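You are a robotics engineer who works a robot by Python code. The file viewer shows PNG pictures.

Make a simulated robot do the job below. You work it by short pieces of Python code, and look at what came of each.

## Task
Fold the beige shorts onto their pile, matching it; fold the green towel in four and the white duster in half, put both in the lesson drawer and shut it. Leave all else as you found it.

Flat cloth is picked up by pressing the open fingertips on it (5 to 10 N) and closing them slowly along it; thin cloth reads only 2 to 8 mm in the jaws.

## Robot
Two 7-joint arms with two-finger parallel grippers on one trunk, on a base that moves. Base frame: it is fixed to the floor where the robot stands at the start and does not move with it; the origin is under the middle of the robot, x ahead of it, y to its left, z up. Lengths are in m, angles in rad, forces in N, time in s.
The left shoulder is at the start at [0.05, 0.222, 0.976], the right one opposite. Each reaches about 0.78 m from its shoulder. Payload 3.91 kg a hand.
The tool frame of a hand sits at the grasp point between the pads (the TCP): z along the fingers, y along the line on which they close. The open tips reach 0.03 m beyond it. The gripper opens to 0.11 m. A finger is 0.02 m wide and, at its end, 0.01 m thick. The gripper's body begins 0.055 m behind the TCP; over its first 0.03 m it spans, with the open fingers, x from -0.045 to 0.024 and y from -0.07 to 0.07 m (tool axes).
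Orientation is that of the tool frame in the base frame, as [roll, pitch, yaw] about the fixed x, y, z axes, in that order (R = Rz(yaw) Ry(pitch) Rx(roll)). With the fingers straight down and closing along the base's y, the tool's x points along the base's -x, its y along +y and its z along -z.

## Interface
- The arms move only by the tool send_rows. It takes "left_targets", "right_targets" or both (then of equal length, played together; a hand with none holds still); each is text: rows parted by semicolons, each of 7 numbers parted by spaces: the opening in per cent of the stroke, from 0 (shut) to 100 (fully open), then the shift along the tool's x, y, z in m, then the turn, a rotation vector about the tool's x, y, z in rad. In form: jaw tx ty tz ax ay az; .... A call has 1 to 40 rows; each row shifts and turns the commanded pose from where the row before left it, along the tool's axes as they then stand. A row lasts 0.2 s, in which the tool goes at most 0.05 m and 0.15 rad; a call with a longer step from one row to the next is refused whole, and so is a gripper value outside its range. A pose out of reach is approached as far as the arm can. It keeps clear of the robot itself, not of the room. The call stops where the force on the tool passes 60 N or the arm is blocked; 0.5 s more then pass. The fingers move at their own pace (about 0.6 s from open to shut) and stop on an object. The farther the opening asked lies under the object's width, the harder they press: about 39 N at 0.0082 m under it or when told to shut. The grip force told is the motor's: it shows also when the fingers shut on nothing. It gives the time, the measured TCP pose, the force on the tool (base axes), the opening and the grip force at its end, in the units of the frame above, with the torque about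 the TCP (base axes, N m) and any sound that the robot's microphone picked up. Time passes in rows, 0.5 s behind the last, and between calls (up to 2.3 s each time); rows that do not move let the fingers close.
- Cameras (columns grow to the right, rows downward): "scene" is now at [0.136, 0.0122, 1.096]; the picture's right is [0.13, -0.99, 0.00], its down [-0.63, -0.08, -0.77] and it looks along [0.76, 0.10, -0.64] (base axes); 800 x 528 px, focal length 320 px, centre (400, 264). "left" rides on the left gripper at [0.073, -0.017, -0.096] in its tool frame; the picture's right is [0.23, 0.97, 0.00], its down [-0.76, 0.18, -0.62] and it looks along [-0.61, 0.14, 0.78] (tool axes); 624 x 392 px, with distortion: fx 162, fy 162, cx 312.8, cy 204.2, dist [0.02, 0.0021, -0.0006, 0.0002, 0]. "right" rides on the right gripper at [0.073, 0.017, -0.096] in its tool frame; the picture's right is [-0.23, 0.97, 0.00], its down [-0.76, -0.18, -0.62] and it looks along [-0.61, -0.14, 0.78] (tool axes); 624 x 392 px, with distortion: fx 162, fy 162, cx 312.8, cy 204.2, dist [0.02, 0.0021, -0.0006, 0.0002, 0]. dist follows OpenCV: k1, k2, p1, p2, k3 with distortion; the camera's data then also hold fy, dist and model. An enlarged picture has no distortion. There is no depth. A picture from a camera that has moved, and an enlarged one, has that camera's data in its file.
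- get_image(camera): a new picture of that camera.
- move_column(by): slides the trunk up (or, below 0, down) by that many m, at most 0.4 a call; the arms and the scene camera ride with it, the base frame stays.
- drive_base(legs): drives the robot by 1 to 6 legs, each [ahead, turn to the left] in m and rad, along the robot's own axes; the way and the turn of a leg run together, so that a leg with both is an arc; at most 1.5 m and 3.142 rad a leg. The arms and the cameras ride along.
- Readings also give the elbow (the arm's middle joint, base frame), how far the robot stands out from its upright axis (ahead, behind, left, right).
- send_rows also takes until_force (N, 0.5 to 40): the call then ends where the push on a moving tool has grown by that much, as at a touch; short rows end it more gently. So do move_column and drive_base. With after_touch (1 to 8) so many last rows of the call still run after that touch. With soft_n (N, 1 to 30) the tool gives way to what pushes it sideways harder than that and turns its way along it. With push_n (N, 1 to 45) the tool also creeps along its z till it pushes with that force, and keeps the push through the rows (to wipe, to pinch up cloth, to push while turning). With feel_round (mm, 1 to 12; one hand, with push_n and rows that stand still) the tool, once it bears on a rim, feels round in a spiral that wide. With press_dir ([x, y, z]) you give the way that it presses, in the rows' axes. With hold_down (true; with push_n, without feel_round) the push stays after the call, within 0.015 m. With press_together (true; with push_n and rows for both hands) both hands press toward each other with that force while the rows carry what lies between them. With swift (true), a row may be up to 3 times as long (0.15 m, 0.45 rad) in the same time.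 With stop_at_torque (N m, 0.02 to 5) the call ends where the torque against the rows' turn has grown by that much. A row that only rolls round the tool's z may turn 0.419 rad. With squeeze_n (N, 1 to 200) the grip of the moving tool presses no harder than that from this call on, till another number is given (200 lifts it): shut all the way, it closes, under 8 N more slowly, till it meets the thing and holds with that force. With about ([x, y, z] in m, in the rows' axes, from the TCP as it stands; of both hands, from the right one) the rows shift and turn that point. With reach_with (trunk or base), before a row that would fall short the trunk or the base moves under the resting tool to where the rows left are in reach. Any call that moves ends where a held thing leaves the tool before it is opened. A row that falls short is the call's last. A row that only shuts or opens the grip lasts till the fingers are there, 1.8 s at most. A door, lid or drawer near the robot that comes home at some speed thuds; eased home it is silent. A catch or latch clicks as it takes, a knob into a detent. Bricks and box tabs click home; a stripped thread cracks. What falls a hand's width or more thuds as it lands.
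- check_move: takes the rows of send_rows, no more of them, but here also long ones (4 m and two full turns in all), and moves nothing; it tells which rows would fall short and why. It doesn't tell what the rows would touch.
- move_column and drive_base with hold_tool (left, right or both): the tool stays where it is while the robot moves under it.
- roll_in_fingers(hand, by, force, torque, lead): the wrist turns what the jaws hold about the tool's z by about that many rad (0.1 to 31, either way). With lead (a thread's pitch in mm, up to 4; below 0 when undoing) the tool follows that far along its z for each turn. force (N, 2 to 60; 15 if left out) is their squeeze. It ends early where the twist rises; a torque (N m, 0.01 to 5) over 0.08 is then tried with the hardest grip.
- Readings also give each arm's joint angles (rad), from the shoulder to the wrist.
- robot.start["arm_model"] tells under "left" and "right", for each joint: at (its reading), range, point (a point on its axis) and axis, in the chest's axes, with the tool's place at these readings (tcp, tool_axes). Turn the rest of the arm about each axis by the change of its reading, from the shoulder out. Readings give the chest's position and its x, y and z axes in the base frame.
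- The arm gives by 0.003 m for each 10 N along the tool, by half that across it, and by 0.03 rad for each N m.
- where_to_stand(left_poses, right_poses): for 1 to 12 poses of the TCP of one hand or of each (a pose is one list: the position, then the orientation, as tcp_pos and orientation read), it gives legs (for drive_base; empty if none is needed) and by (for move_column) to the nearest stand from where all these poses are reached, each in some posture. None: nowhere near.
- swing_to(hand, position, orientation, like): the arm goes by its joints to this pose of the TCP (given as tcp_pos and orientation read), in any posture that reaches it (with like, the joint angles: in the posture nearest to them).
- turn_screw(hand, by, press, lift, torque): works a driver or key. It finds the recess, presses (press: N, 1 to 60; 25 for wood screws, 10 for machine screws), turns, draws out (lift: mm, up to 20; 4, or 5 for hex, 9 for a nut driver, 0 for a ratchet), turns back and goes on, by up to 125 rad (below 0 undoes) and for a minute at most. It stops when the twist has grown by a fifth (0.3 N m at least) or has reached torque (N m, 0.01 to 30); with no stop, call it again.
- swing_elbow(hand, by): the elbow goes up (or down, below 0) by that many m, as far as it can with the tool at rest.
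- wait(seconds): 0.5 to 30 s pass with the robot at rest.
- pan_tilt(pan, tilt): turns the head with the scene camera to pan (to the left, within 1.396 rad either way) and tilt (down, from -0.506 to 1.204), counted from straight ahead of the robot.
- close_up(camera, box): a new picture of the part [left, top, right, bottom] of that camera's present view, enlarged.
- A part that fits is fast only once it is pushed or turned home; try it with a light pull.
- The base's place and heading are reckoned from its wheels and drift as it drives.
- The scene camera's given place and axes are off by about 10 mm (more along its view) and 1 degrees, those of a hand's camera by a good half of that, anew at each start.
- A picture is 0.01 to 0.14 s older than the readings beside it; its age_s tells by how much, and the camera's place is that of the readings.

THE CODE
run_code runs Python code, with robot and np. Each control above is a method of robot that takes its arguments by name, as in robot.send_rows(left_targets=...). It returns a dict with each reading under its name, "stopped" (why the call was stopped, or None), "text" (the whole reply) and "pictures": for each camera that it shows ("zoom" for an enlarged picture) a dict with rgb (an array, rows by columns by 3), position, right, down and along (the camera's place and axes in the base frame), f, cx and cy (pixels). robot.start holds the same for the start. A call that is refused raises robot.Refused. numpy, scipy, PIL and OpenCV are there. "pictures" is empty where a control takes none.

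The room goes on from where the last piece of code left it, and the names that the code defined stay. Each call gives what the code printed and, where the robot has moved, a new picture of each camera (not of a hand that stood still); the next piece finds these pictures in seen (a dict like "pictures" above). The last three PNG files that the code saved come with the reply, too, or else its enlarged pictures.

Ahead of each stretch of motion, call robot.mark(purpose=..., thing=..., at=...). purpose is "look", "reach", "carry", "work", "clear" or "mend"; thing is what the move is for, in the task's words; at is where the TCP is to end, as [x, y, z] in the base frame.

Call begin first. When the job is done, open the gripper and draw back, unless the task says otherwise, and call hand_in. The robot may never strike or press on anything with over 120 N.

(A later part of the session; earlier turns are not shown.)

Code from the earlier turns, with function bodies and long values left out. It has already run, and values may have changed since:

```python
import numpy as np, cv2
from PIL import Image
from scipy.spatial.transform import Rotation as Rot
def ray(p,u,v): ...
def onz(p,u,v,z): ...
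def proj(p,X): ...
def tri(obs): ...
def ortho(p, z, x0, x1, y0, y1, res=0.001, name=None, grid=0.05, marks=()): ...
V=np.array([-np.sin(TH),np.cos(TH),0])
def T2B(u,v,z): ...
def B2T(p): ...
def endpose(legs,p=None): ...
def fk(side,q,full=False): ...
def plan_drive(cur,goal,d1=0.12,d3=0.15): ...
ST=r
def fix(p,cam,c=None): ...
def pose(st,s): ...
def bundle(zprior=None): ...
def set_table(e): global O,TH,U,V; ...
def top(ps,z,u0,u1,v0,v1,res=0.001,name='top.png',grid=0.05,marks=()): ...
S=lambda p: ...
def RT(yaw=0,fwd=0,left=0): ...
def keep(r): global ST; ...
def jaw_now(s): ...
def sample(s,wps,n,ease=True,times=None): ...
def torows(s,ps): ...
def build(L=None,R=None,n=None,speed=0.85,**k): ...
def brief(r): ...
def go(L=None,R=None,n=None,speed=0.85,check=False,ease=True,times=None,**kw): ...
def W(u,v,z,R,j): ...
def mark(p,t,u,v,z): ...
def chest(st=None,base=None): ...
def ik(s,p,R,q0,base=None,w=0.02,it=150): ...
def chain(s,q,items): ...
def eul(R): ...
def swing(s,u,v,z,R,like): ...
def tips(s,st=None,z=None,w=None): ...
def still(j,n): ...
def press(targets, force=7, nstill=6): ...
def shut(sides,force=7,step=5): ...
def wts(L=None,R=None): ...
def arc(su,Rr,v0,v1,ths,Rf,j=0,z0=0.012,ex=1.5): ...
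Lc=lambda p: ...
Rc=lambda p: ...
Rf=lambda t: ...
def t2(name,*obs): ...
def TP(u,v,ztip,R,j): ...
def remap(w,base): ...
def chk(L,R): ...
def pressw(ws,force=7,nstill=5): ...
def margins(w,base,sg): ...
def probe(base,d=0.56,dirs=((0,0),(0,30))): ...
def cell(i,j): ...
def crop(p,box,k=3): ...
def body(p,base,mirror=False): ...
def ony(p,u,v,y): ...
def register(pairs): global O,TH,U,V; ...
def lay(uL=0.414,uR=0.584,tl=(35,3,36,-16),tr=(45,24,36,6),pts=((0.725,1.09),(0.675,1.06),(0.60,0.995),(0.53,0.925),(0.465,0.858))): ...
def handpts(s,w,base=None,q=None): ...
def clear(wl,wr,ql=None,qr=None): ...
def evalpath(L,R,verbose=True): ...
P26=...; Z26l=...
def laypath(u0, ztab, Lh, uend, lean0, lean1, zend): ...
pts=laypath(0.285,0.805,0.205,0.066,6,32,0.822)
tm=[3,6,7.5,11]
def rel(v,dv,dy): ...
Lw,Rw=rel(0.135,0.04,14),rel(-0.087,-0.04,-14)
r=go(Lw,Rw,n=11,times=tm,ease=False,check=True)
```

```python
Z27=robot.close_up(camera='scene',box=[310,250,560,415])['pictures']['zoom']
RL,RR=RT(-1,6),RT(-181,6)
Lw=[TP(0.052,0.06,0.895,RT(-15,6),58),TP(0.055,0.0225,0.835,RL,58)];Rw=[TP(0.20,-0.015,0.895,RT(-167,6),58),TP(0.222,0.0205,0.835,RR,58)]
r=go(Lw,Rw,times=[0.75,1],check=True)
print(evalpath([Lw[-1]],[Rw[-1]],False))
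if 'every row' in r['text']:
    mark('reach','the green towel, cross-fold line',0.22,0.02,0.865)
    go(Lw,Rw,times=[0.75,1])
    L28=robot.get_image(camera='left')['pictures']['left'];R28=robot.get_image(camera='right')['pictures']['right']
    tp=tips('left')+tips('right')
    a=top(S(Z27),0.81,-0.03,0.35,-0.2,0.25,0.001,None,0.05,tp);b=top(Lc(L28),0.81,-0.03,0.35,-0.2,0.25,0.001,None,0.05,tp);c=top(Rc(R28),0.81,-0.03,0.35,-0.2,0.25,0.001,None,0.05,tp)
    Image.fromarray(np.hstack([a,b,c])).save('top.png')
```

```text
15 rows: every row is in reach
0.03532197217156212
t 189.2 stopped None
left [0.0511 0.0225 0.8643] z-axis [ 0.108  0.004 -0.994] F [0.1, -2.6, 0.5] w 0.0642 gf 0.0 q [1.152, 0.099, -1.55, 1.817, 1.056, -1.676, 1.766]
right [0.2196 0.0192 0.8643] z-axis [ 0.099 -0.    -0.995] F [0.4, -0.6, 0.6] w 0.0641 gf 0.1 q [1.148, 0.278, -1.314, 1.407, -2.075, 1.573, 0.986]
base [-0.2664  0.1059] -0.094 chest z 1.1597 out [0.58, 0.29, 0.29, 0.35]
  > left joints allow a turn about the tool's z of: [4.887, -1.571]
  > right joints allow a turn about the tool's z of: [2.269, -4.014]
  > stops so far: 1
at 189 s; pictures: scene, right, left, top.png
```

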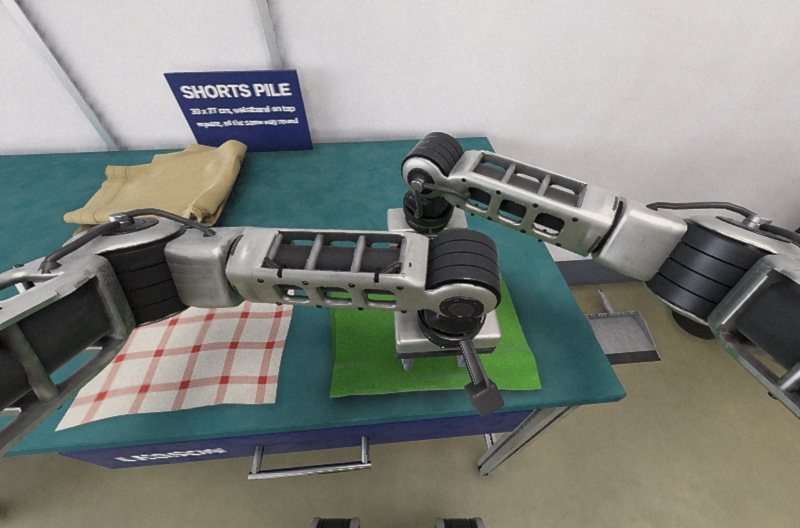

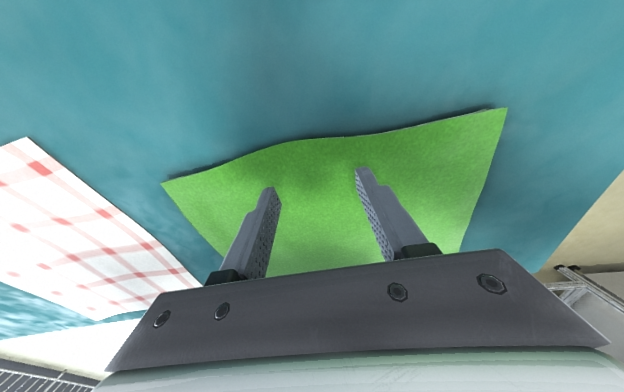

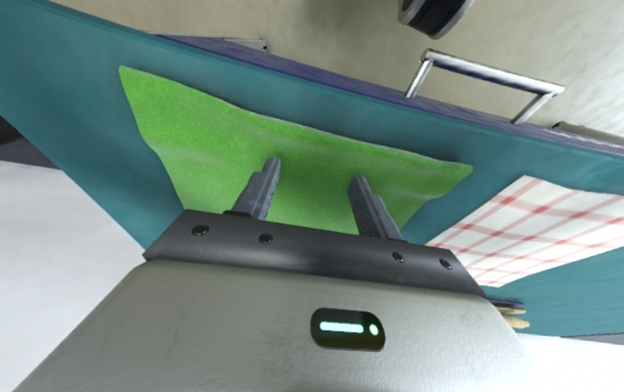

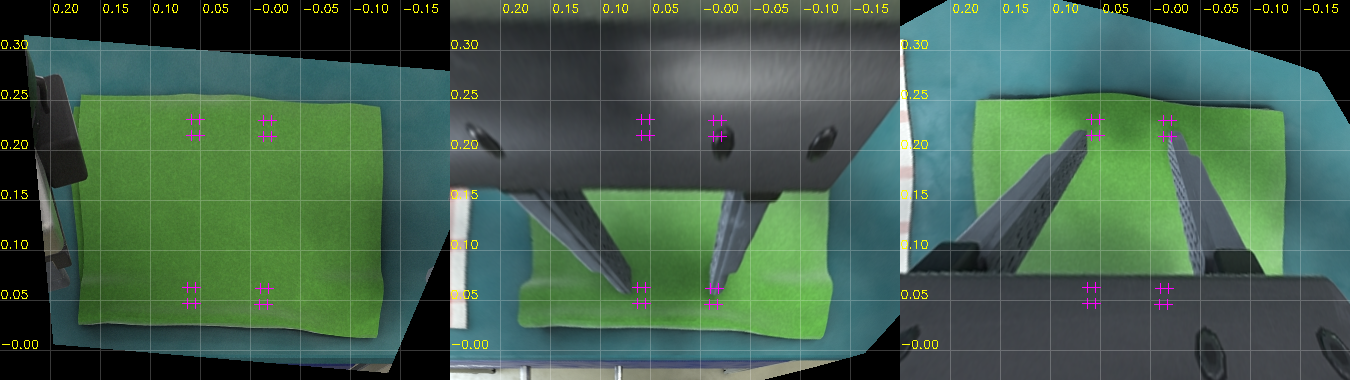

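```python
mark('work','the green towel, pinch the cross fold',0.216,0.02,0.836)
pressw({'left':TP(0.054,0.023,0.817,RL,58),'right':TP(0.219,0.0205,0.817,RR,58)},8)
shut(['left','right'],8,7)
def pair(cu,cv,z,ang,half,lean=0,lean0=0):
    # ang 0: left hand near, right hand far; ang -90: left hand at the left
    d=np.array([np.cos(np.radians(ang)),np.sin(np.radians(ang))])*half
    Rl=Rot.from_rotvec(-V*np.radians(lean)).as_matrix()@Rot.from_euler('z',ang,degrees=True).as_matrix()@RT(0,lean0)
    Rr=Rot.from_rotvec(-V*np.radians(lean)).as_matrix()@Rot.from_euler('z',ang,degrees=True).as_matrix()@RT(-180,lean0)
    return TP(cu-d[0],cv-d[1],z,Rl,0),TP(cu+d[0],cv+d[1],z,Rr,0)
ps=[pair(0.138,0.022,0.86,-2,0.0825,0,6),pair(0.15,0.035,0.93,-15,0.0825,0,5),pair(0.175,0.065,0.95,-52,0.0825,2,3),pair(0.195,0.09,0.95,-90,0.0825,6,0)]
Lw=[p[0] for p in ps];Rw=[p[1] for p in ps]
if min(ST['left_grip_width'],ST['right_grip_width'])>0.003:
    r=go(Lw,Rw,n=20,check=True)
    if 'every row' in r['text']:
        mark('work','the green towel, cross fold',0.192,0.008,0.98)
        go(Lw,Rw,n=20)
        P29=robot.get_image(camera='scene')['pictures']['scene']
        Z29l=robot.close_up(camera='left',box=[200,60,440,230])['pictures']['zoom']
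        Z29r=robot.close_up(camera='right',box=[200,60,440,230])['pictures']['zoom']
```

```text
t 190.7 stopped None
left [0.0525 0.023  0.8365] z-axis [ 0.105 -0.006 -0.994] F [-0.7, 1.4, 9.1] w 0.0642 gf 0.1 q [1.105, 0.11, -1.588, 1.777, 1.002, -1.614, 1.738]
right [0.2169 0.0201 0.837 ] z-axis [ 0.112 -0.002 -0.994] F [-0.5, -3.1, 7.5] w 0.064 gf 0.0 q [1.107, 0.272, -1.344, 1.384, -2.119, 1.511, 0.984]
base [-0.2664  0.106 ] -0.094 chest z 1.1599 out [0.58, 0.29, 0.29, 0.35]
  > left joints allow a turn about the tool's z of: [4.887, -1.745]
  > right joints allow a turn about the tool's z of: [2.269, -4.014]
  > stops so far: 1
t 194.6 stopped None
left [0.0532 0.0227 0.8364] z-axis [ 0.101 -0.004 -0.995] F [0.5, 3.3, 8.6] w 0.0098 gf 37.7 q [1.105, 0.108, -1.585, 1.772, 1.004, -1.614, 1.73]
right [0.217  0.0217 0.8373] z-axis [ 0.11   0.001 -0.994] F [0.1, -1.5, 8.4] w 0.0089 gf 36.0 q [1.107, 0.271, -1.342, 1.382, -2.115, 1.511, 0.984]
base [-0.2664  0.106 ] -0.094 chest z 1.1598 out [0.58, 0.29, 0.29, 0.35]
  > left joints allow a turn about the tool's z of: [4.887, -1.745]
  > right joints allow a turn about the tool's z of: [2.443, -4.014]
  > stops so far: 1
20 rows: every row is in reach
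t 199.0 stopped None
left [0.1917 0.1722 0.9766] z-axis [ 0.106  0.003 -0.994] F [0.3, -3.3, -0.4] w 0.0074 gf 28.4 q [1.452, 0.572, -1.405, 1.792, 1.391, -1.665, -0.279]
right [0.1922 0.0076 0.9757] z-axis [ 0.108 -0.005 -0.994] F [0.3, 0.4, -0.4] w 0.0084 gf 34.2 q [1.321, 0.361, -1.232, 1.637, -1.895, 1.782, 2.656]
base [-0.2664  0.106 ] -0.094 chest z 1.1599 out [0.52, 0.29, 0.43, 0.38]
  > left joints allow a turn about the tool's z of: [2.618, -3.316]
  > right joints allow a turn about the tool's z of: [0.349, -5.585]
  > stops so far: 1
at 200 s; pictures: scene, right, left, 487_zoom.png, 488_zoom.png
```

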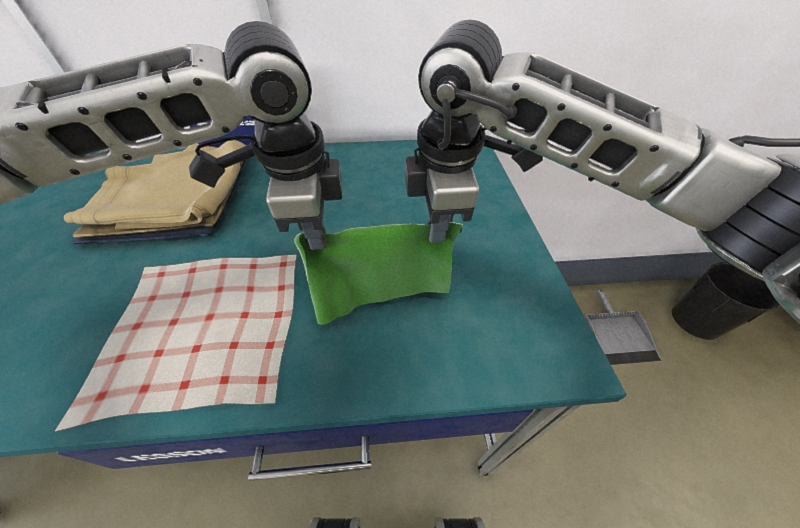

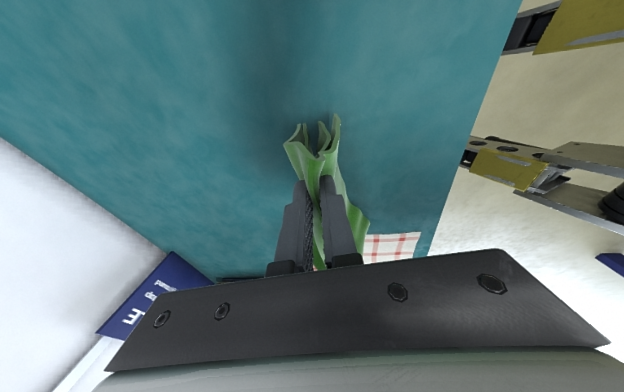

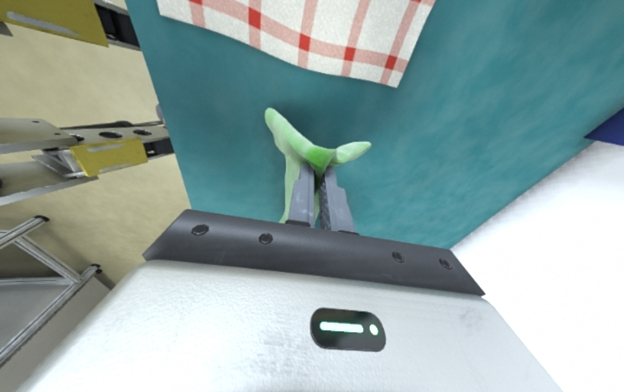

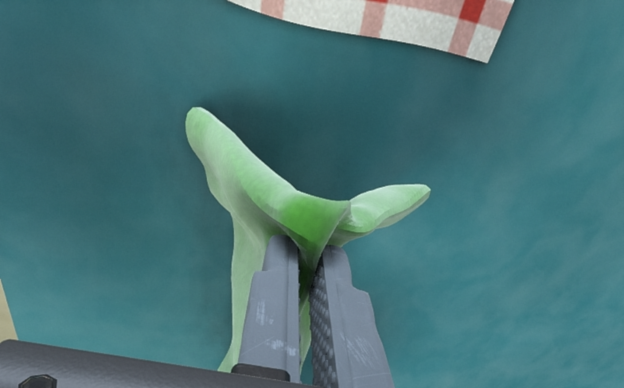

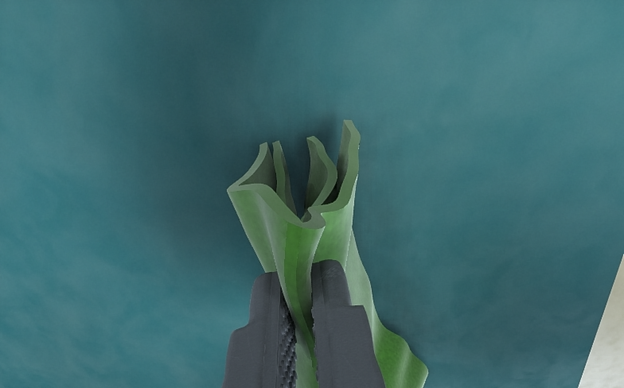

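```python
t2('near corner',(S(P29),320,323),(Lc(Z29l),195,109))
t2('right corner',(S(P29),449,293),(Rc(Z29r),348,121))
for ang,uend in ((-90,0.066),(-84,0.07),(-78,0.075)):
    pts=[(0.195,0.945,22),(0.17,0.924,30),(0.135,0.916,32),(0.10,0.892,32),(uend+0.01,0.86,32),(uend,0.83,32)]
    ps=[pair(u,0.09,z,-90+(ang+90)*min(1,k/2),0.0825,f) for k,(u,z,f) in enumerate(pts)]
    print(ang,end=' ');r=go([p[0] for p in ps],[p[1] for p in ps],n=18,check=True)
```

```text
near corner [0.143  0.1935 0.8171] [array([-0.,  0.]), array([0. , 0.1])]
right corner [ 0.1725 -0.0207  0.834 ] [array([-0.1, -0. ]), array([ 0.1, -0.3])]
-90 18 rows: every row is in reach
-84 18 rows: every row is in reach
-78 18 rows: every row is in reach
at 200 s; pictures: scene
```

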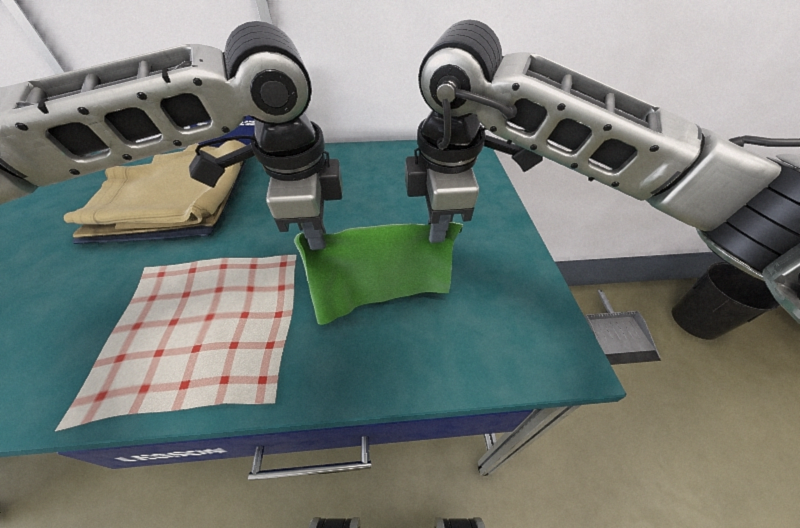

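```python
pts=[(0.225,0.948,22),(0.23,0.938,34),(0.19,0.928,34),(0.14,0.916,34)]
ps=[pair(u,0.09,z,-90,0.0825,f) for u,z,f in pts]
Lw=[p[0] for p in ps];Rw=[p[1] for p in ps]
r=go(Lw,Rw,n=13,check=True)
if 'every row' in r['text']:
    mark('work','the green towel, cross fold',0.123,0.008,0.941)
    go(Lw,Rw,n=13)
    Z=robot.close_up(camera='left',box=[220,60,500,230])['pictures']['zoom']
    Z=robot.close_up(camera='right',box=[140,60,420,230])['pictures']['zoom']
```

```text
13 rows: every row is in reach
t 203.2 stopped None
left [0.1227 0.1724 0.9403] z-axis [ 0.556 -0.002 -0.831] F [0.8, -2.3, 0.0] w 0.0074 gf 27.8 q [1.346, 0.628, -1.613, 2.332, 0.74, -1.696, 0.195]
right [0.1237 0.0071 0.9409] z-axis [ 0.55  -0.002 -0.835] F [-0.3, 2.4, -1.0] w 0.0083 gf 33.1 q [1.129, 0.531, -1.381, 2.232, -2.489, 1.716, 3.009]
base [-0.2664  0.1059] -0.094 chest z 1.1606 out [0.43, 0.29, 0.44, 0.42]
  > left joints allow a turn about the tool's z of: [3.84, -3.316]
  > right joints allow a turn about the tool's z of: [0.349, -6.283]
  > stops so far: 1
at 203 s; pictures: scene, right, left, 496_zoom.png, 497_zoom.png
```

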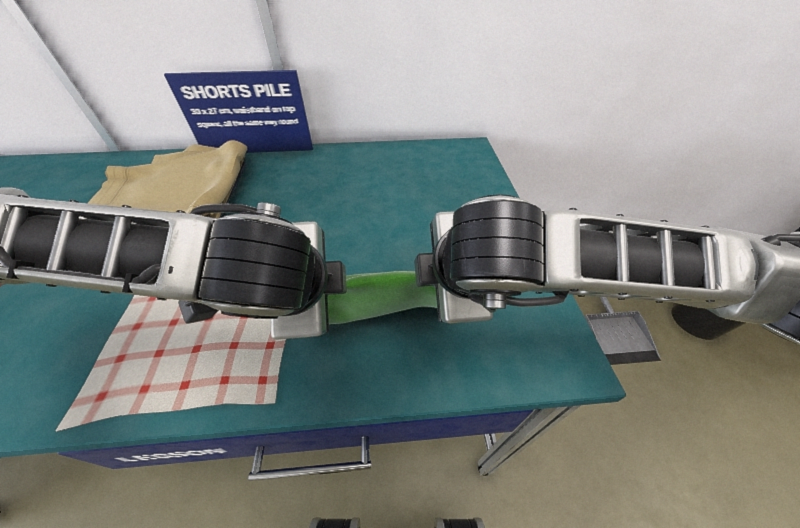

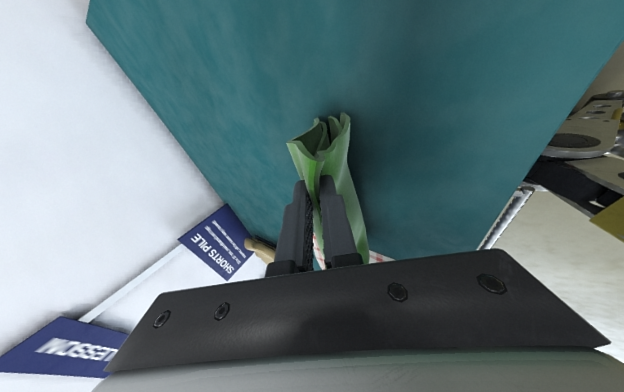

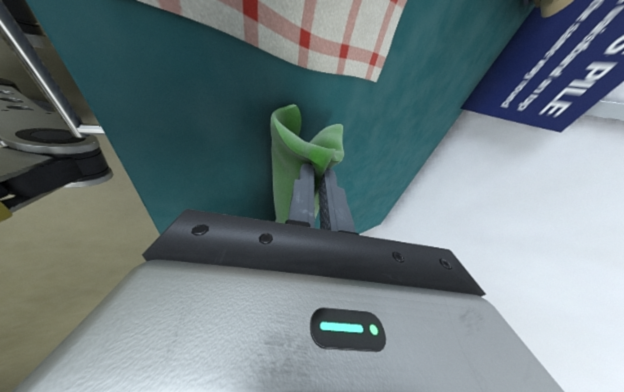

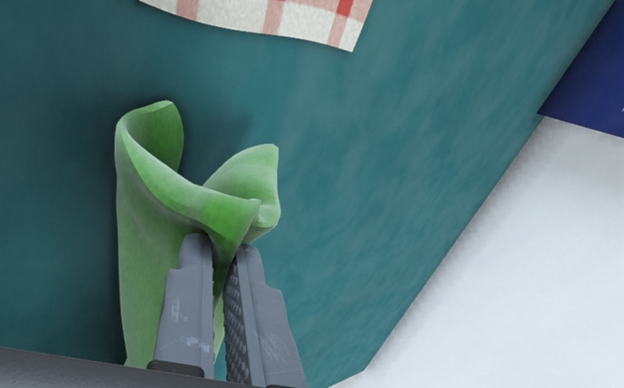

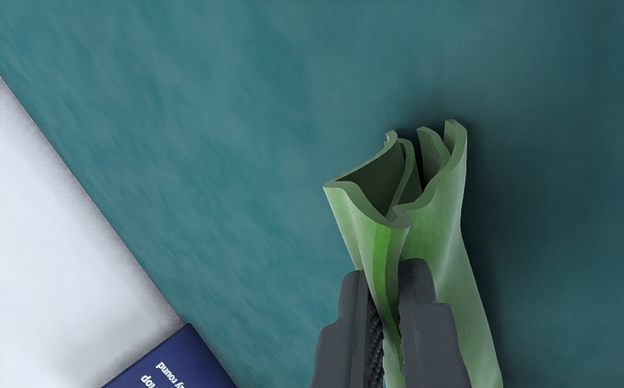

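```python
pts=[(0.108,0.903,34),(0.083,0.872,34),(0.068,0.828,34)]
ps=[pair(u,0.09,z,-90,0.0825,f) for u,z,f in pts]
Lw=[p[0] for p in ps];Rw=[p[1] for p in ps]
r=go(Lw,Rw,n=9,check=True)
if 'every row' in r['text']:
    mark('work','the green towel, cross fold',0.051,0.008,0.853)
    go(Lw,Rw,n=9)
    Z=robot.close_up(camera='left',box=[220,60,500,230])['pictures']['zoom']
    Z=robot.close_up(camera='right',box=[140,60,420,230])['pictures']['zoom']
```

```text
9 rows: right hand would fall short: row 8 (row 8: joint 5, 7 at its end (1 is at the shoulder); short by 0.013 m and 0.0 rad; another posture of the arm reaches the last pose; with reach_with the robot looks for a place from which the rows are in reach)
at 203 s; pictures: scene
```

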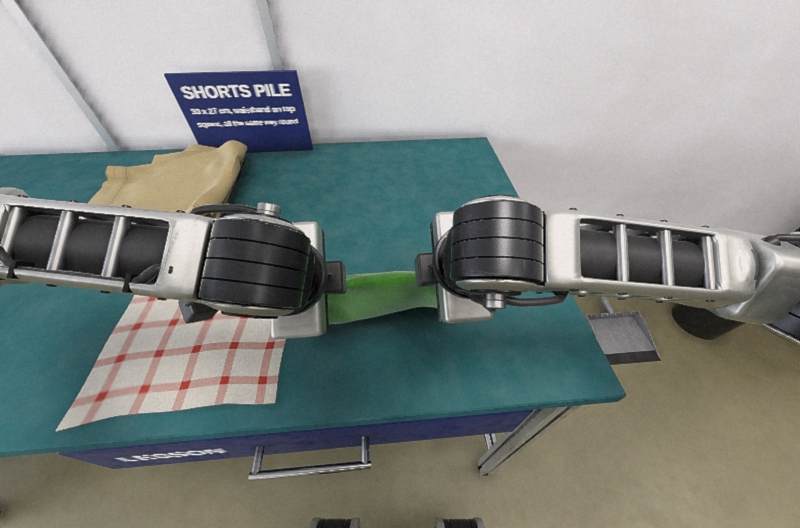

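```python
def var(lean,dy):
    pts=[(0.108,0.903,(34+lean)/2,0,dy/2),(0.083,0.872,lean,0,dy),(0.069,0.828,lean,0,dy),(0.059,0.829,lean-5,24,dy+2),(0.028,0.830,12,26,dy+8),(0.013,0.842,5,28,dy+14),(0.05,0.92,5,45,dy+30)]
    Lw=[TP(u,0.1725+(0.05 if k==6 else 0),z,RT(-90,f),j) for k,(u,z,f,j,d) in enumerate(pts)]
    Rw=[TP(u,0.0075-(0.02 if k==6 else 0),z,RT(-270+d,f),j) for k,(u,z,f,j,d) in enumerate(pts)]
    return Lw,Rw
for lean,dy in ((28,0),(28,8),(24,8),(24,14),(20,10)):
    Lw,Rw=var(lean,dy);print(lean,dy,end=' ');r=go(Lw,Rw,n=24,check=True)
```

```text
28 0 24 rows: every row is in reach
28 8 24 rows: every row is in reach
24 8 24 rows: every row is in reach
24 14 24 rows: every row is in reach
20 10 24 rows: every row is in reach
at 203 s; pictures: scene
```

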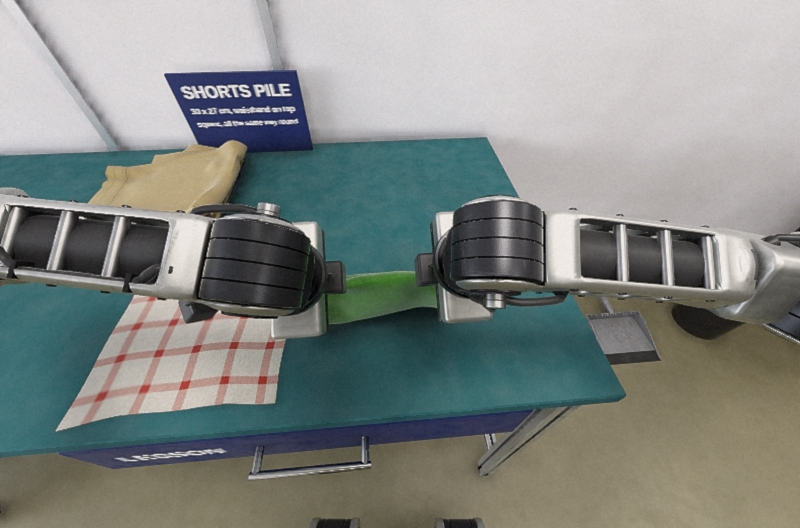

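```python
Lw,Rw=var(28,4)
mark('work','the green towel, cross fold',0.055,0.008,0.854)
go(Lw[:3],Rw[:3],n=9)
Z=robot.close_up(camera='left',box=[220,60,500,230])['pictures']['zoom']
Z=robot.close_up(camera='right',box=[140,60,420,230])['pictures']['zoom']
```

```text
t 205.6 stopped None
left [0.0545 0.1725 0.8546] z-axis [ 0.474 -0.004 -0.881] F [0.8, -2.5, 2.3] w 0.0074 gf 28.0 q [1.15, 0.579, -1.808, 2.363, 0.527, -1.686, 0.356]
right [0.0542 0.0081 0.8543] z-axis [ 0.476 -0.002 -0.879] F [-1.2, 1.0, 1.2] w 0.0083 gf 33.2 q [0.892, 0.559, -1.531, 2.297, -2.719, 1.693, 3.028]
base [-0.2664  0.1059] -0.094 chest z 1.1606 out [0.36, 0.29, 0.43, 0.42]
  > left joints allow a turn about the tool's z of: [4.189, -3.84]
  > right joints allow a turn about the tool's z of: [0.175, -6.283]
  > stops so far: 1
at 206 s; pictures: scene, right, left, 508_zoom.png, 509_zoom.png
```

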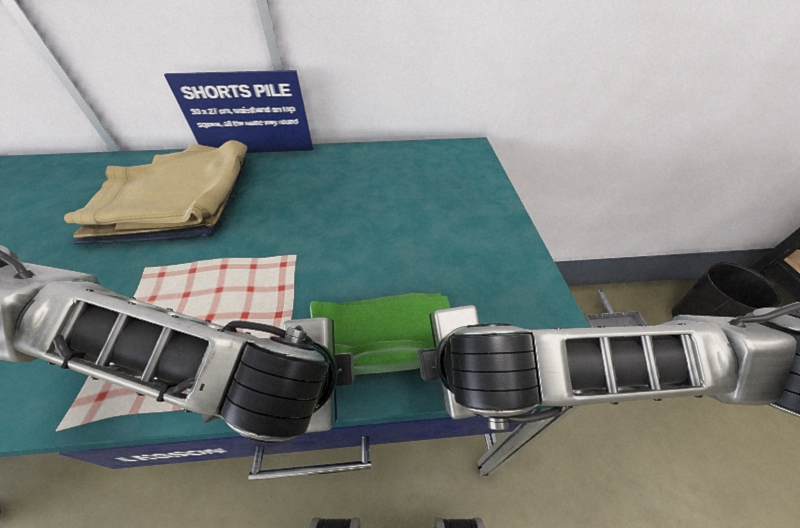

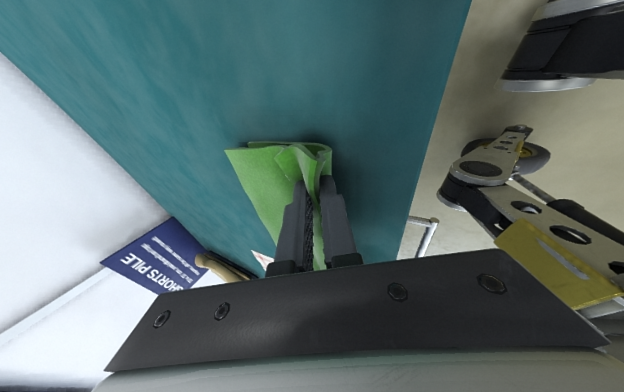

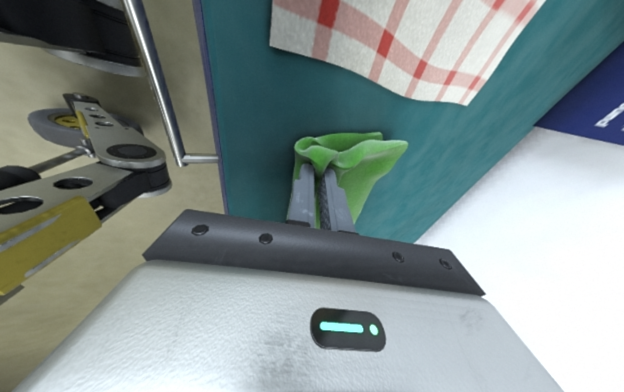

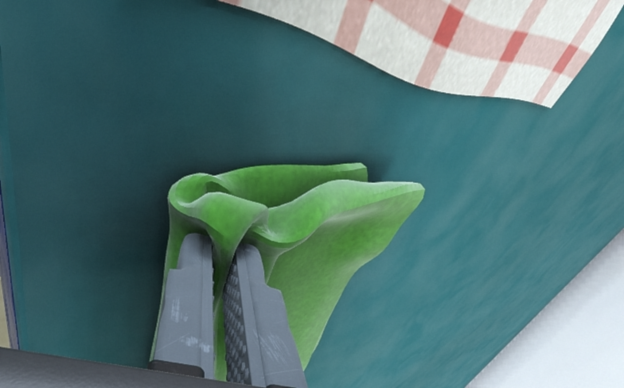

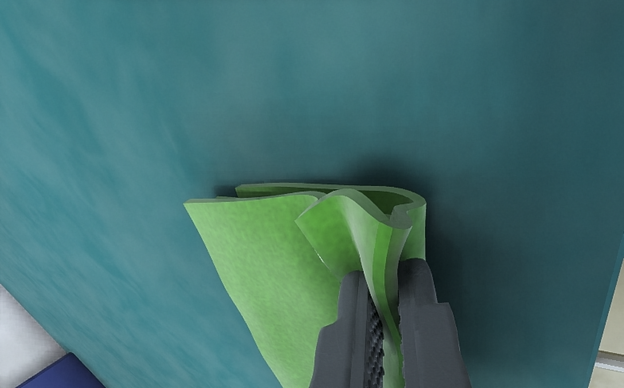

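```python
tm=[3,6,7.5,11]
r=go(Lw[3:],Rw[3:],n=11,times=tm,ease=False,check=True)
if 'every row' in r['text']:
    mark('clear','the green towel',0.047,-0.012,0.95)
    go(Lw[3:],Rw[3:],n=11,times=tm,ease=False)
    P30=robot.get_image(camera='scene')['pictures']['scene'];L30=robot.get_image(camera='left')['pictures']['left'];R30=robot.get_image(camera='right')['pictures']['right']
    Z30l=robot.close_up(camera='left',box=[230,90,470,260])['pictures']['zoom']
    Z30r=robot.close_up(camera='right',box=[130,60,400,240])['pictures']['zoom']
```

```text
11 rows: every row is in reach
t 208.5 stopped None
left [0.0475 0.2224 0.9504] z-axis [ 0.082  0.002 -0.997] F [-0.1, -0.2, -0.1] w 0.049 gf 0.1 q [1.349, 0.838, -1.428, 2.4, 1.372, -1.672, 0.066]
right [ 0.0483 -0.0138  0.9499] z-axis [ 0.083  0.002 -0.997] F [0.8, -1.1, -1.3] w 0.0498 gf 0.1 q [1.246, 0.599, -1.321, 2.239, -1.829, 1.775, 2.445]
base [-0.2664  0.1059] -0.094 chest z 1.1594 out [0.38, 0.29, 0.49, 0.44]
  > left joints allow a turn about the tool's z of: [2.967, -2.967]
  > right joints allow a turn about the tool's z of: [0.524, -5.411]
  > stops so far: 1
at 209 s; pictures: scene, right, left, 516_zoom.png, 517_zoom.png
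```

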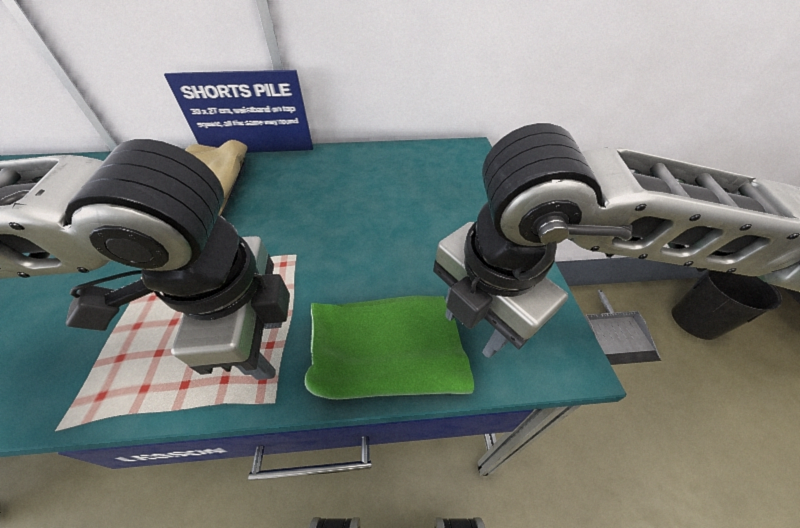

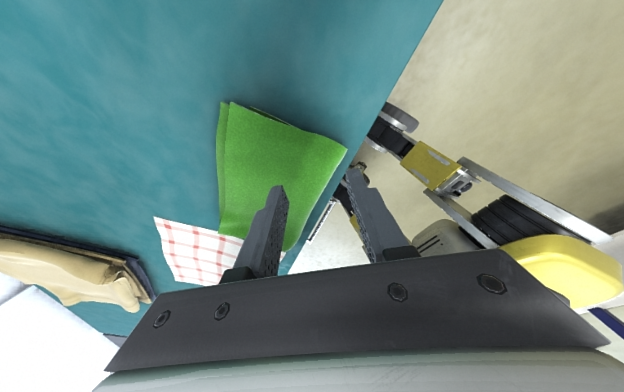

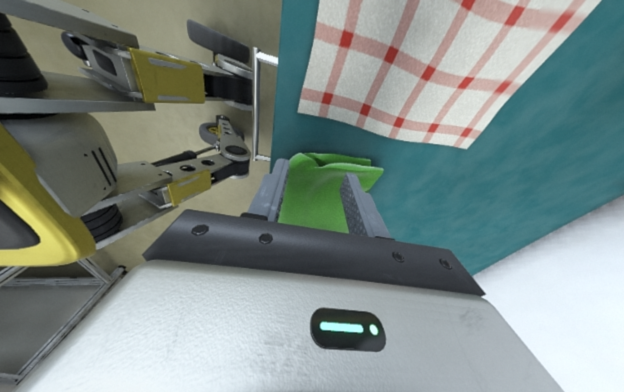

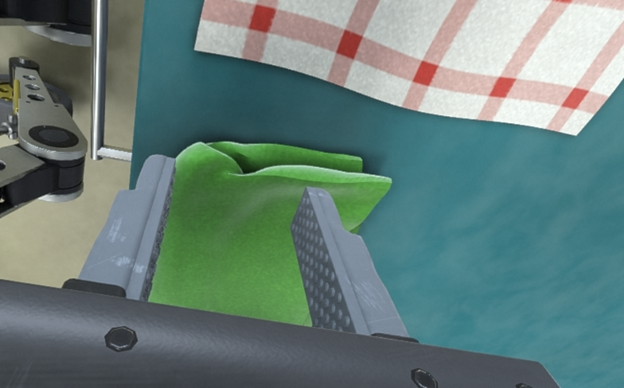

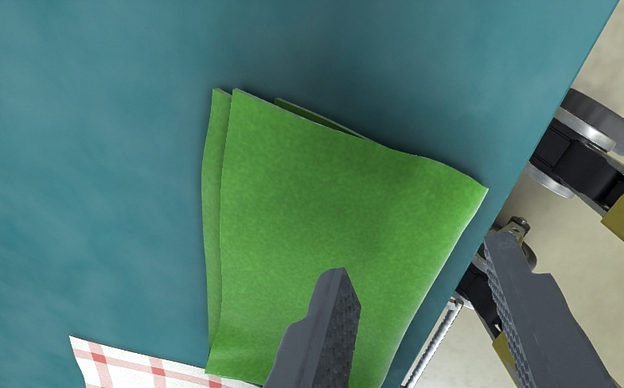

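```python
Z30=robot.close_up(camera='scene',box=[290,280,490,412])['pictures']['zoom']
a=top(S(Z30),0.815,-0.03,0.25,-0.08,0.26,0.0007,None);b=top(Lc(Z30l),0.81,-0.03,0.25,-0.08,0.26,0.0007,None);c=top(Rc(Z30r),0.81,-0.03,0.25,-0.08,0.26,0.0007,None)
Image.fromarray(np.hstack([a,b,c])).save('top.png');Image.fromarray(Z30['rgb']).save('z.png')
top(S(P26),0.805,-0.03,0.36,0.2,0.6,0.0008,'z0.png')
print([B2T(onz(S(P26),u,v,0.805))[:2] for u,v in ((56,430),(276,403),(296,255),(145,267))])
```

```text
[array([0.0167, 0.5302]), array([0.0268, 0.2472]), array([0.3098, 0.2554]), array([0.3022, 0.5377])]
at 209 s; pictures: top.png, z.png, z0.png
```

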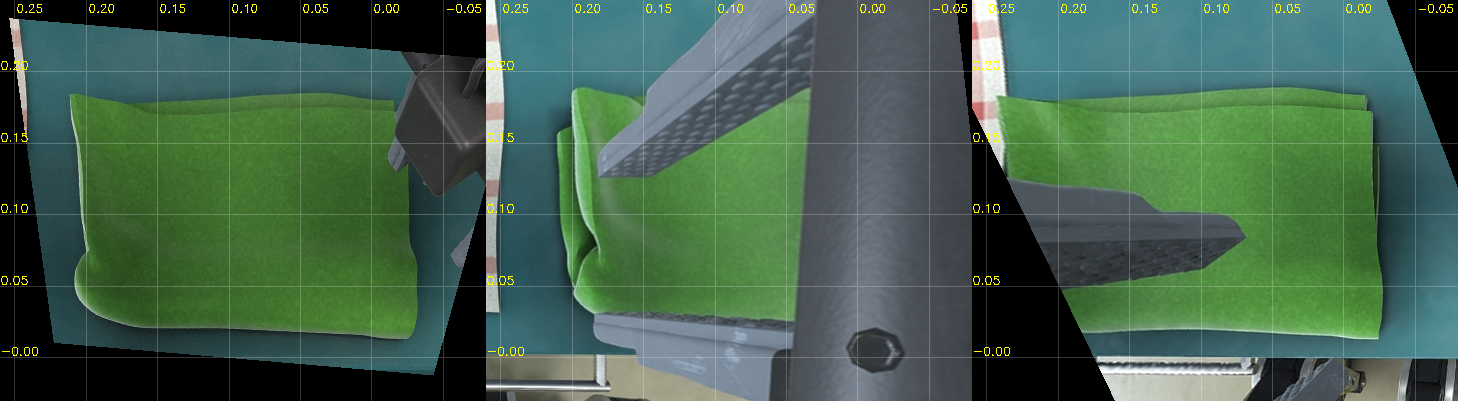

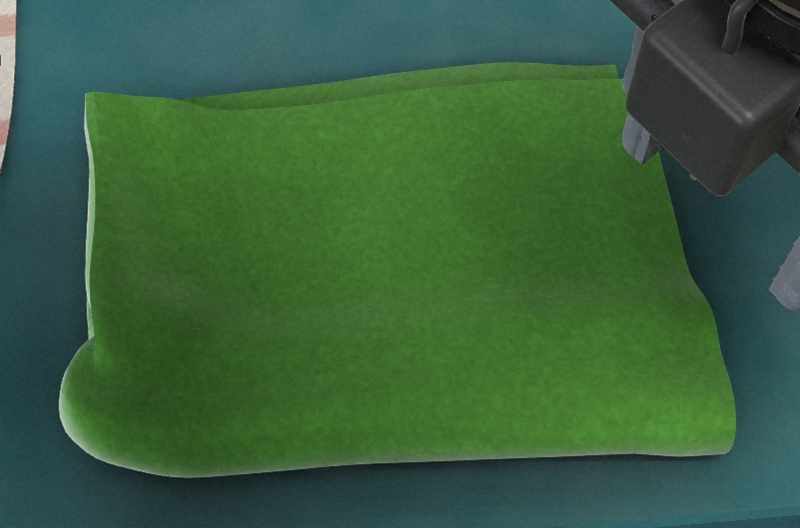

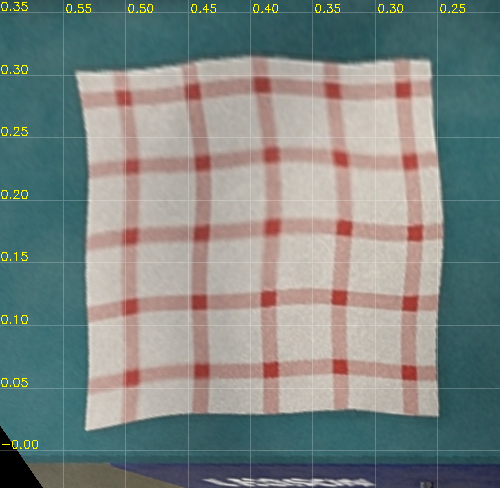

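```python
mark('reach','the white duster, middle line',0.173,0.273,0.865)
r=keep(robot.drive_base(legs=[[-0.01,0.35]]));brief(r)
P31=robot.get_image(camera='scene')['pictures']['scene']
RD=RT(-88.5)
Lw=[TP(0.155,0.495,0.89,RT(-85),46),TP(0.167,0.506,0.832,RD,46)];Rw=[TP(0.16,0.255,0.895,RT(-102),46),TP(0.173,0.273,0.832,RD,46)]
r=go(Lw,Rw,times=[0.82,1],check=True)
if 'every row' in r['text'] and not ST['stopped']:
    go(Lw,Rw,times=[0.82,1])
    P32=robot.get_image(camera='scene')['pictures']['scene'];L32=robot.get_image(camera='left')['pictures']['left'];R32=robot.get_image(camera='right')['pictures']['right']
    tp=tips('left')+tips('right')
    Image.fromarray(np.hstack([top(q,0.804,-0.03,0.36,0.2,0.6,0.001,None,0.05,tp) for q in (S(P32),Lc(L32),Rc(R32))])).save('top.png')
```

```text
t 210.2 stopped None
left [-0.0223  0.3251  0.9501] z-axis [ 0.077  0.031 -0.997] F [0.1, 0.3, -0.3] w 0.049 gf 0.0 q [1.349, 0.838, -1.428, 2.4, 1.37, -1.672, 0.066]
right [0.061  0.1046 0.9499] z-axis [ 0.078  0.03  -0.996] F [0.6, -0.3, -0.2] w 0.0498 gf 0.1 q [1.246, 0.595, -1.323, 2.238, -1.833, 1.775, 2.447]
base [-0.2786  0.107 ] 0.263 chest z 1.1595 out [0.38, 0.29, 0.49, 0.44]
  > stops so far: 1
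25 rows: every row is in reach
t 215.6 stopped None
left [0.1664 0.5064 0.8615] z-axis [-0.006 -0.    -1.   ] F [0.3, -1.2, 0.1] w 0.049 gf 0.0 q [1.272, 0.714, -1.438, 1.258, 1.379, -1.445, -1.262]
right [0.1724 0.2734 0.8614] z-axis [-0.001 -0.004 -1.   ] F [0.7, 0.2, -0.4] w 0.0498 gf 0.1 q [1.316, 0.01, -1.56, 1.131, -1.805, 1.473, -0.206]
base [-0.2787  0.1071] 0.263 chest z 1.1599 out [0.59, 0.29, 0.47, 0.29]
  > left joints allow a turn about the tool's z of: [1.745, -4.363]
  > right joints allow a turn about the tool's z of: [3.316, -2.793]
  > stops so far: 1
at 216 s; pictures: scene, right, left, top.png
```

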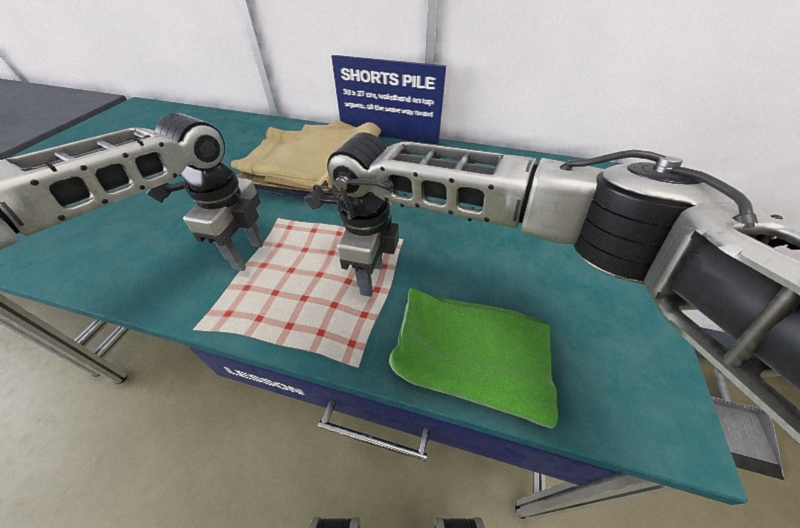

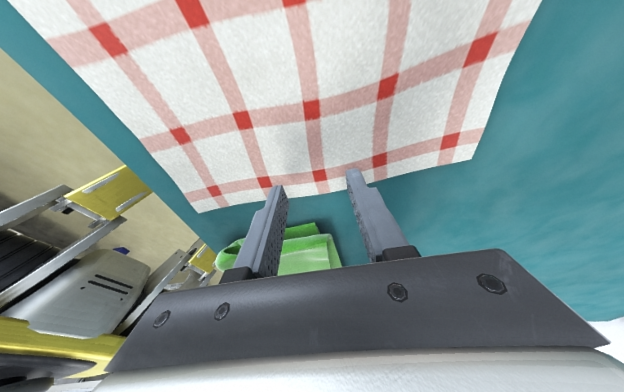

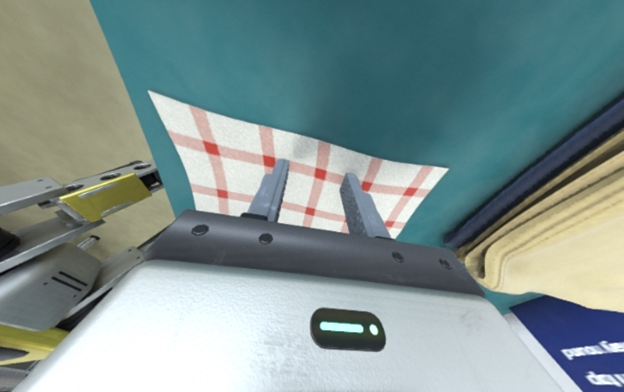

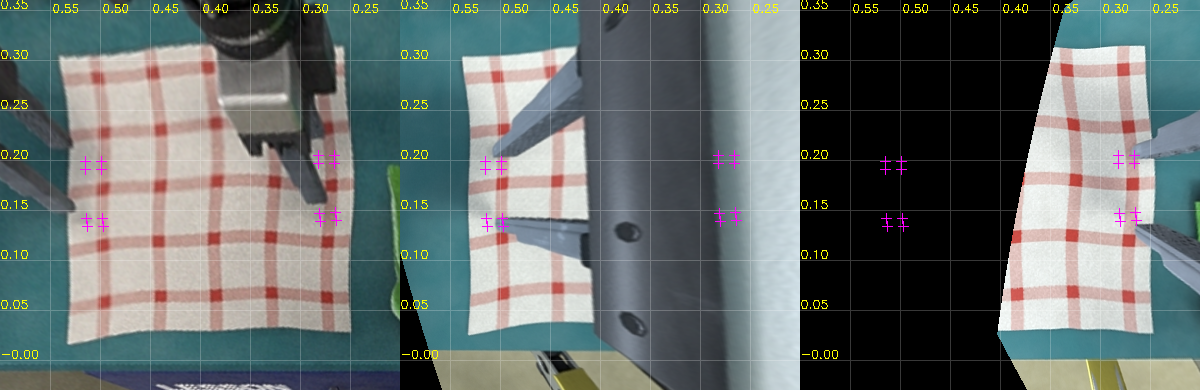

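```python
mark('work','the white duster, pinch the fold',0.174,0.273,0.833)
pressw({'left':TP(0.168,0.506,0.811,RD,46),'right':TP(0.174,0.273,0.811,RD,46)},7)
shut(['left','right'],7,6)
print(ST['left_grip_width'],ST['right_grip_width'])
mark('work','the white duster, fold in half',0.18,0.285,0.965)
Lw=[TP(0.172,0.508,0.87,RT(-89,4),0),TP(0.195,0.518,0.937,RT(-90,15),0)];Rw=[TP(0.176,0.275,0.87,RT(-89,4),0),TP(0.195,0.285,0.937,RT(-90,15),0)]
if min(ST['left_grip_width'],ST['right_grip_width'])>0.0008:
    go(Lw,Rw,n=9)
    P33=robot.get_image(camera='scene')['pictures']['scene']
    Z33l=robot.close_up(camera='left',box=[200,60,440,230])['pictures']['zoom']
    Z33=robot.close_up(camera='scene',box=[180,160,420,330])['pictures']['zoom']
```

```text
t 217.1 stopped None
left [0.1682 0.5062 0.8315] z-axis [ 0.004  0.004 -1.   ] F [-0.6, 1.0, 9.3] w 0.049 gf 0.0 q [1.22, 0.684, -1.445, 1.203, 1.349, -1.382, -1.288]
right [0.1745 0.2725 0.8318] z-axis [ 0.003  0.009 -1.   ] F [1.5, -0.1, 7.0] w 0.0497 gf 0.2 q [1.267, 0.0, -1.587, 1.08, -1.834, 1.408, -0.232]
base [-0.2787  0.1071] 0.263 chest z 1.1601 out [0.59, 0.29, 0.46, 0.29]
  > left joints allow a turn about the tool's z of: [1.745, -4.363]
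  > right joints allow a turn about the tool's z of: [3.316, -2.793]
  > stops so far: 1
t 220.5 stopped None
left [0.1684 0.5056 0.8316] z-axis [ 0.014  0.002 -1.   ] F [2.0, -1.2, 7.0] w 0.0023 gf 38.6 q [1.216, 0.691, -1.442, 1.216, 1.344, -1.372, -1.281]
right [0.1742 0.2735 0.8318] z-axis [ 0.006  0.011 -1.   ] F [0.1, 1.0, 7.9] w 0.0022 gf 39.2 q [1.267, 0.0, -1.588, 1.086, -1.836, 1.405, -0.229]
base [-0.2787  0.1071] 0.263 chest z 1.1599 out [0.59, 0.29, 0.46, 0.29]
  > left joints allow a turn about the tool's z of: [1.745, -4.363]
  > right joints allow a turn about the tool's z of: [3.316, -2.793]
  > stops so far: 1
0.0023 0.0022
t 222.8 stopped None
left [0.1882 0.519  0.9619] z-axis [ 0.247 -0.001 -0.969] F [0.6, -0.9, 1.0] w 0.0023 gf 39.3 q [1.365, 0.841, -1.302, 1.447, 1.342, -1.429, -1.248]
right [0.1879 0.2856 0.9624] z-axis [ 0.256 -0.007 -0.967] F [0.6, 0.7, -1.1] w 0.0022 gf 38.4 q [1.522, 0.005, -1.552, 1.286, -1.881, 1.576, -0.026]
base [-0.2787  0.1071] 0.263 chest z 1.1599 out [0.6, 0.29, 0.5, 0.29]
  > left joints allow a turn about the tool's z of: [1.745, -4.363]
  > right joints allow a turn about the tool's z of: [3.316, -2.967]
  > stops so far: 1
at 225 s; pictures: scene, right, left, 532_zoom.png, 533_zoom.png
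```

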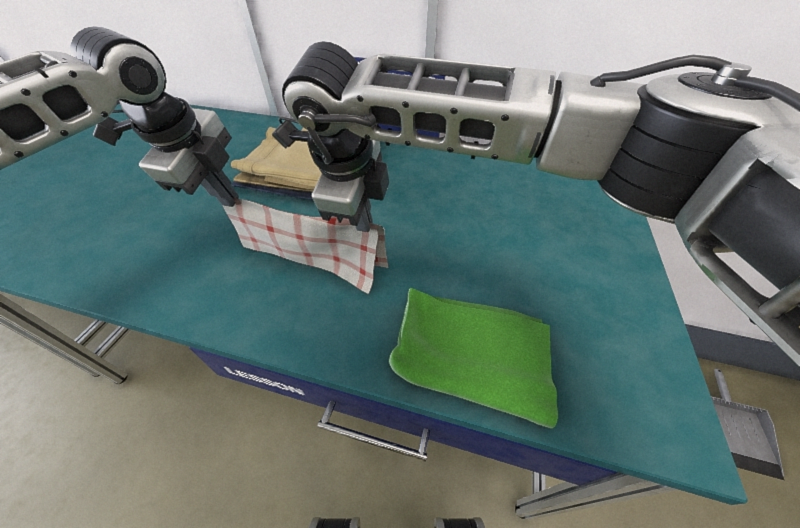

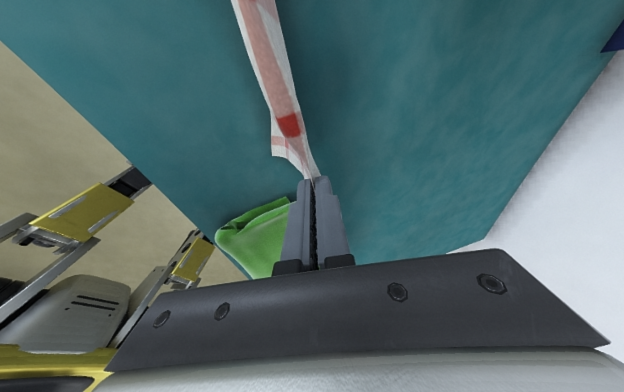

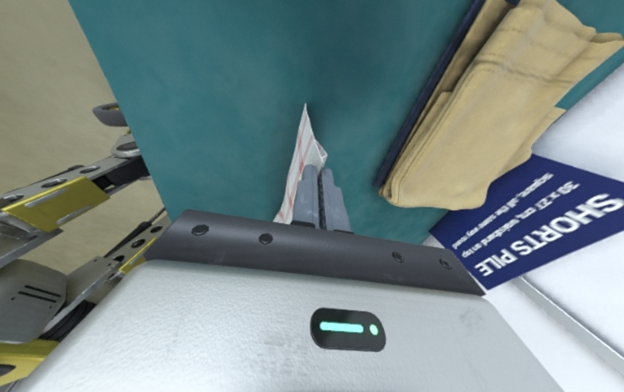

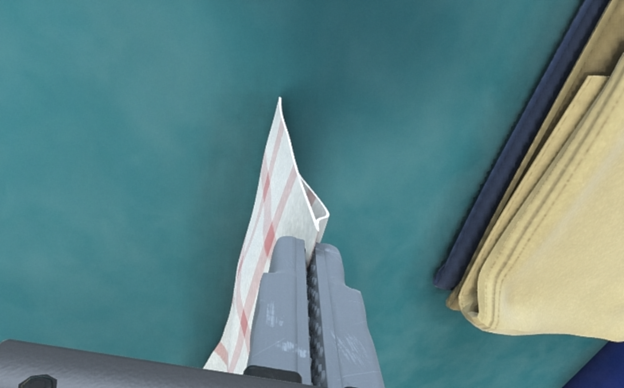

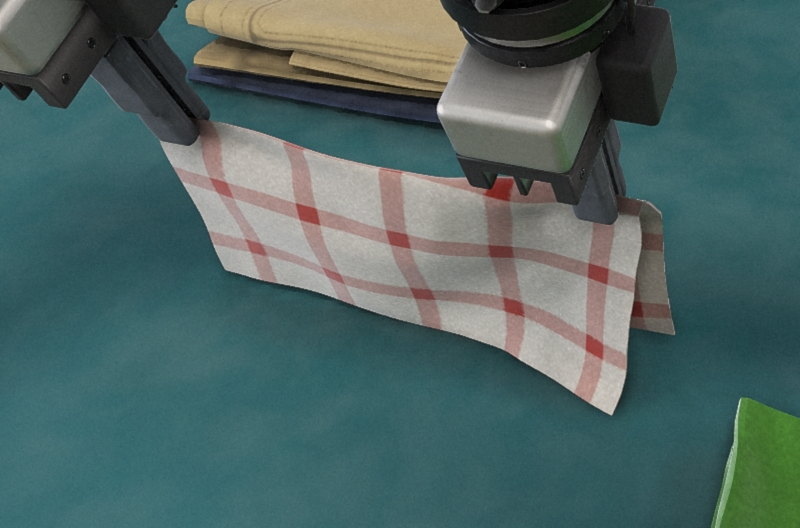

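```python
pts=[(0.232,0.928,24),(0.22,0.918,28),(0.17,0.914,30),(0.125,0.903,32),(0.088,0.872,33),(0.066,0.822,34)]
Lw=[TP(u,0.5185,z,RT(-90,f),0) for u,z,f in pts];Rw=[TP(u,0.285,z,RT(-90,f),0) for u,z,f in pts]
r=go(Lw,Rw,n=18,check=True)
if 'every row' in r['text']:
    mark('work','the white duster, fold in half',0.05,0.285,0.847)
    go(Lw,Rw,n=18)
    Z=robot.close_up(camera='left',box=[220,60,500,230])['pictures']['zoom']
    Z=robot.close_up(camera='right',box=[220,60,500,230])['pictures']['zoom']
```

```text
18 rows: every row is in reach
t 228.7 stopped None
left [0.0493 0.5184 0.8464] z-axis [ 0.562 -0.005 -0.827] F [0.2, 0.5, -0.1] w 0.0023 gf 39.1 q [0.902, 1.379, -1.414, 2.073, 0.787, -0.703, -0.831]
right [0.0495 0.2851 0.847 ] z-axis [ 0.558 -0.006 -0.83 ] F [-0.6, -1.1, 0.5] w 0.0023 gf 39.1 q [1.339, -0.176, -1.908, 1.649, -2.313, 1.656, 0.641]
base [-0.2787  0.1071] 0.263 chest z 1.1589 out [0.45, 0.29, 0.57, 0.29]
  > left joints allow a turn about the tool's z of: [2.269, -5.061]
  > right joints allow a turn about the tool's z of: [2.793, -3.84]
  > stops so far: 1
at 229 s; pictures: scene, right, left, 537_zoom.png, 538_zoom.png
```

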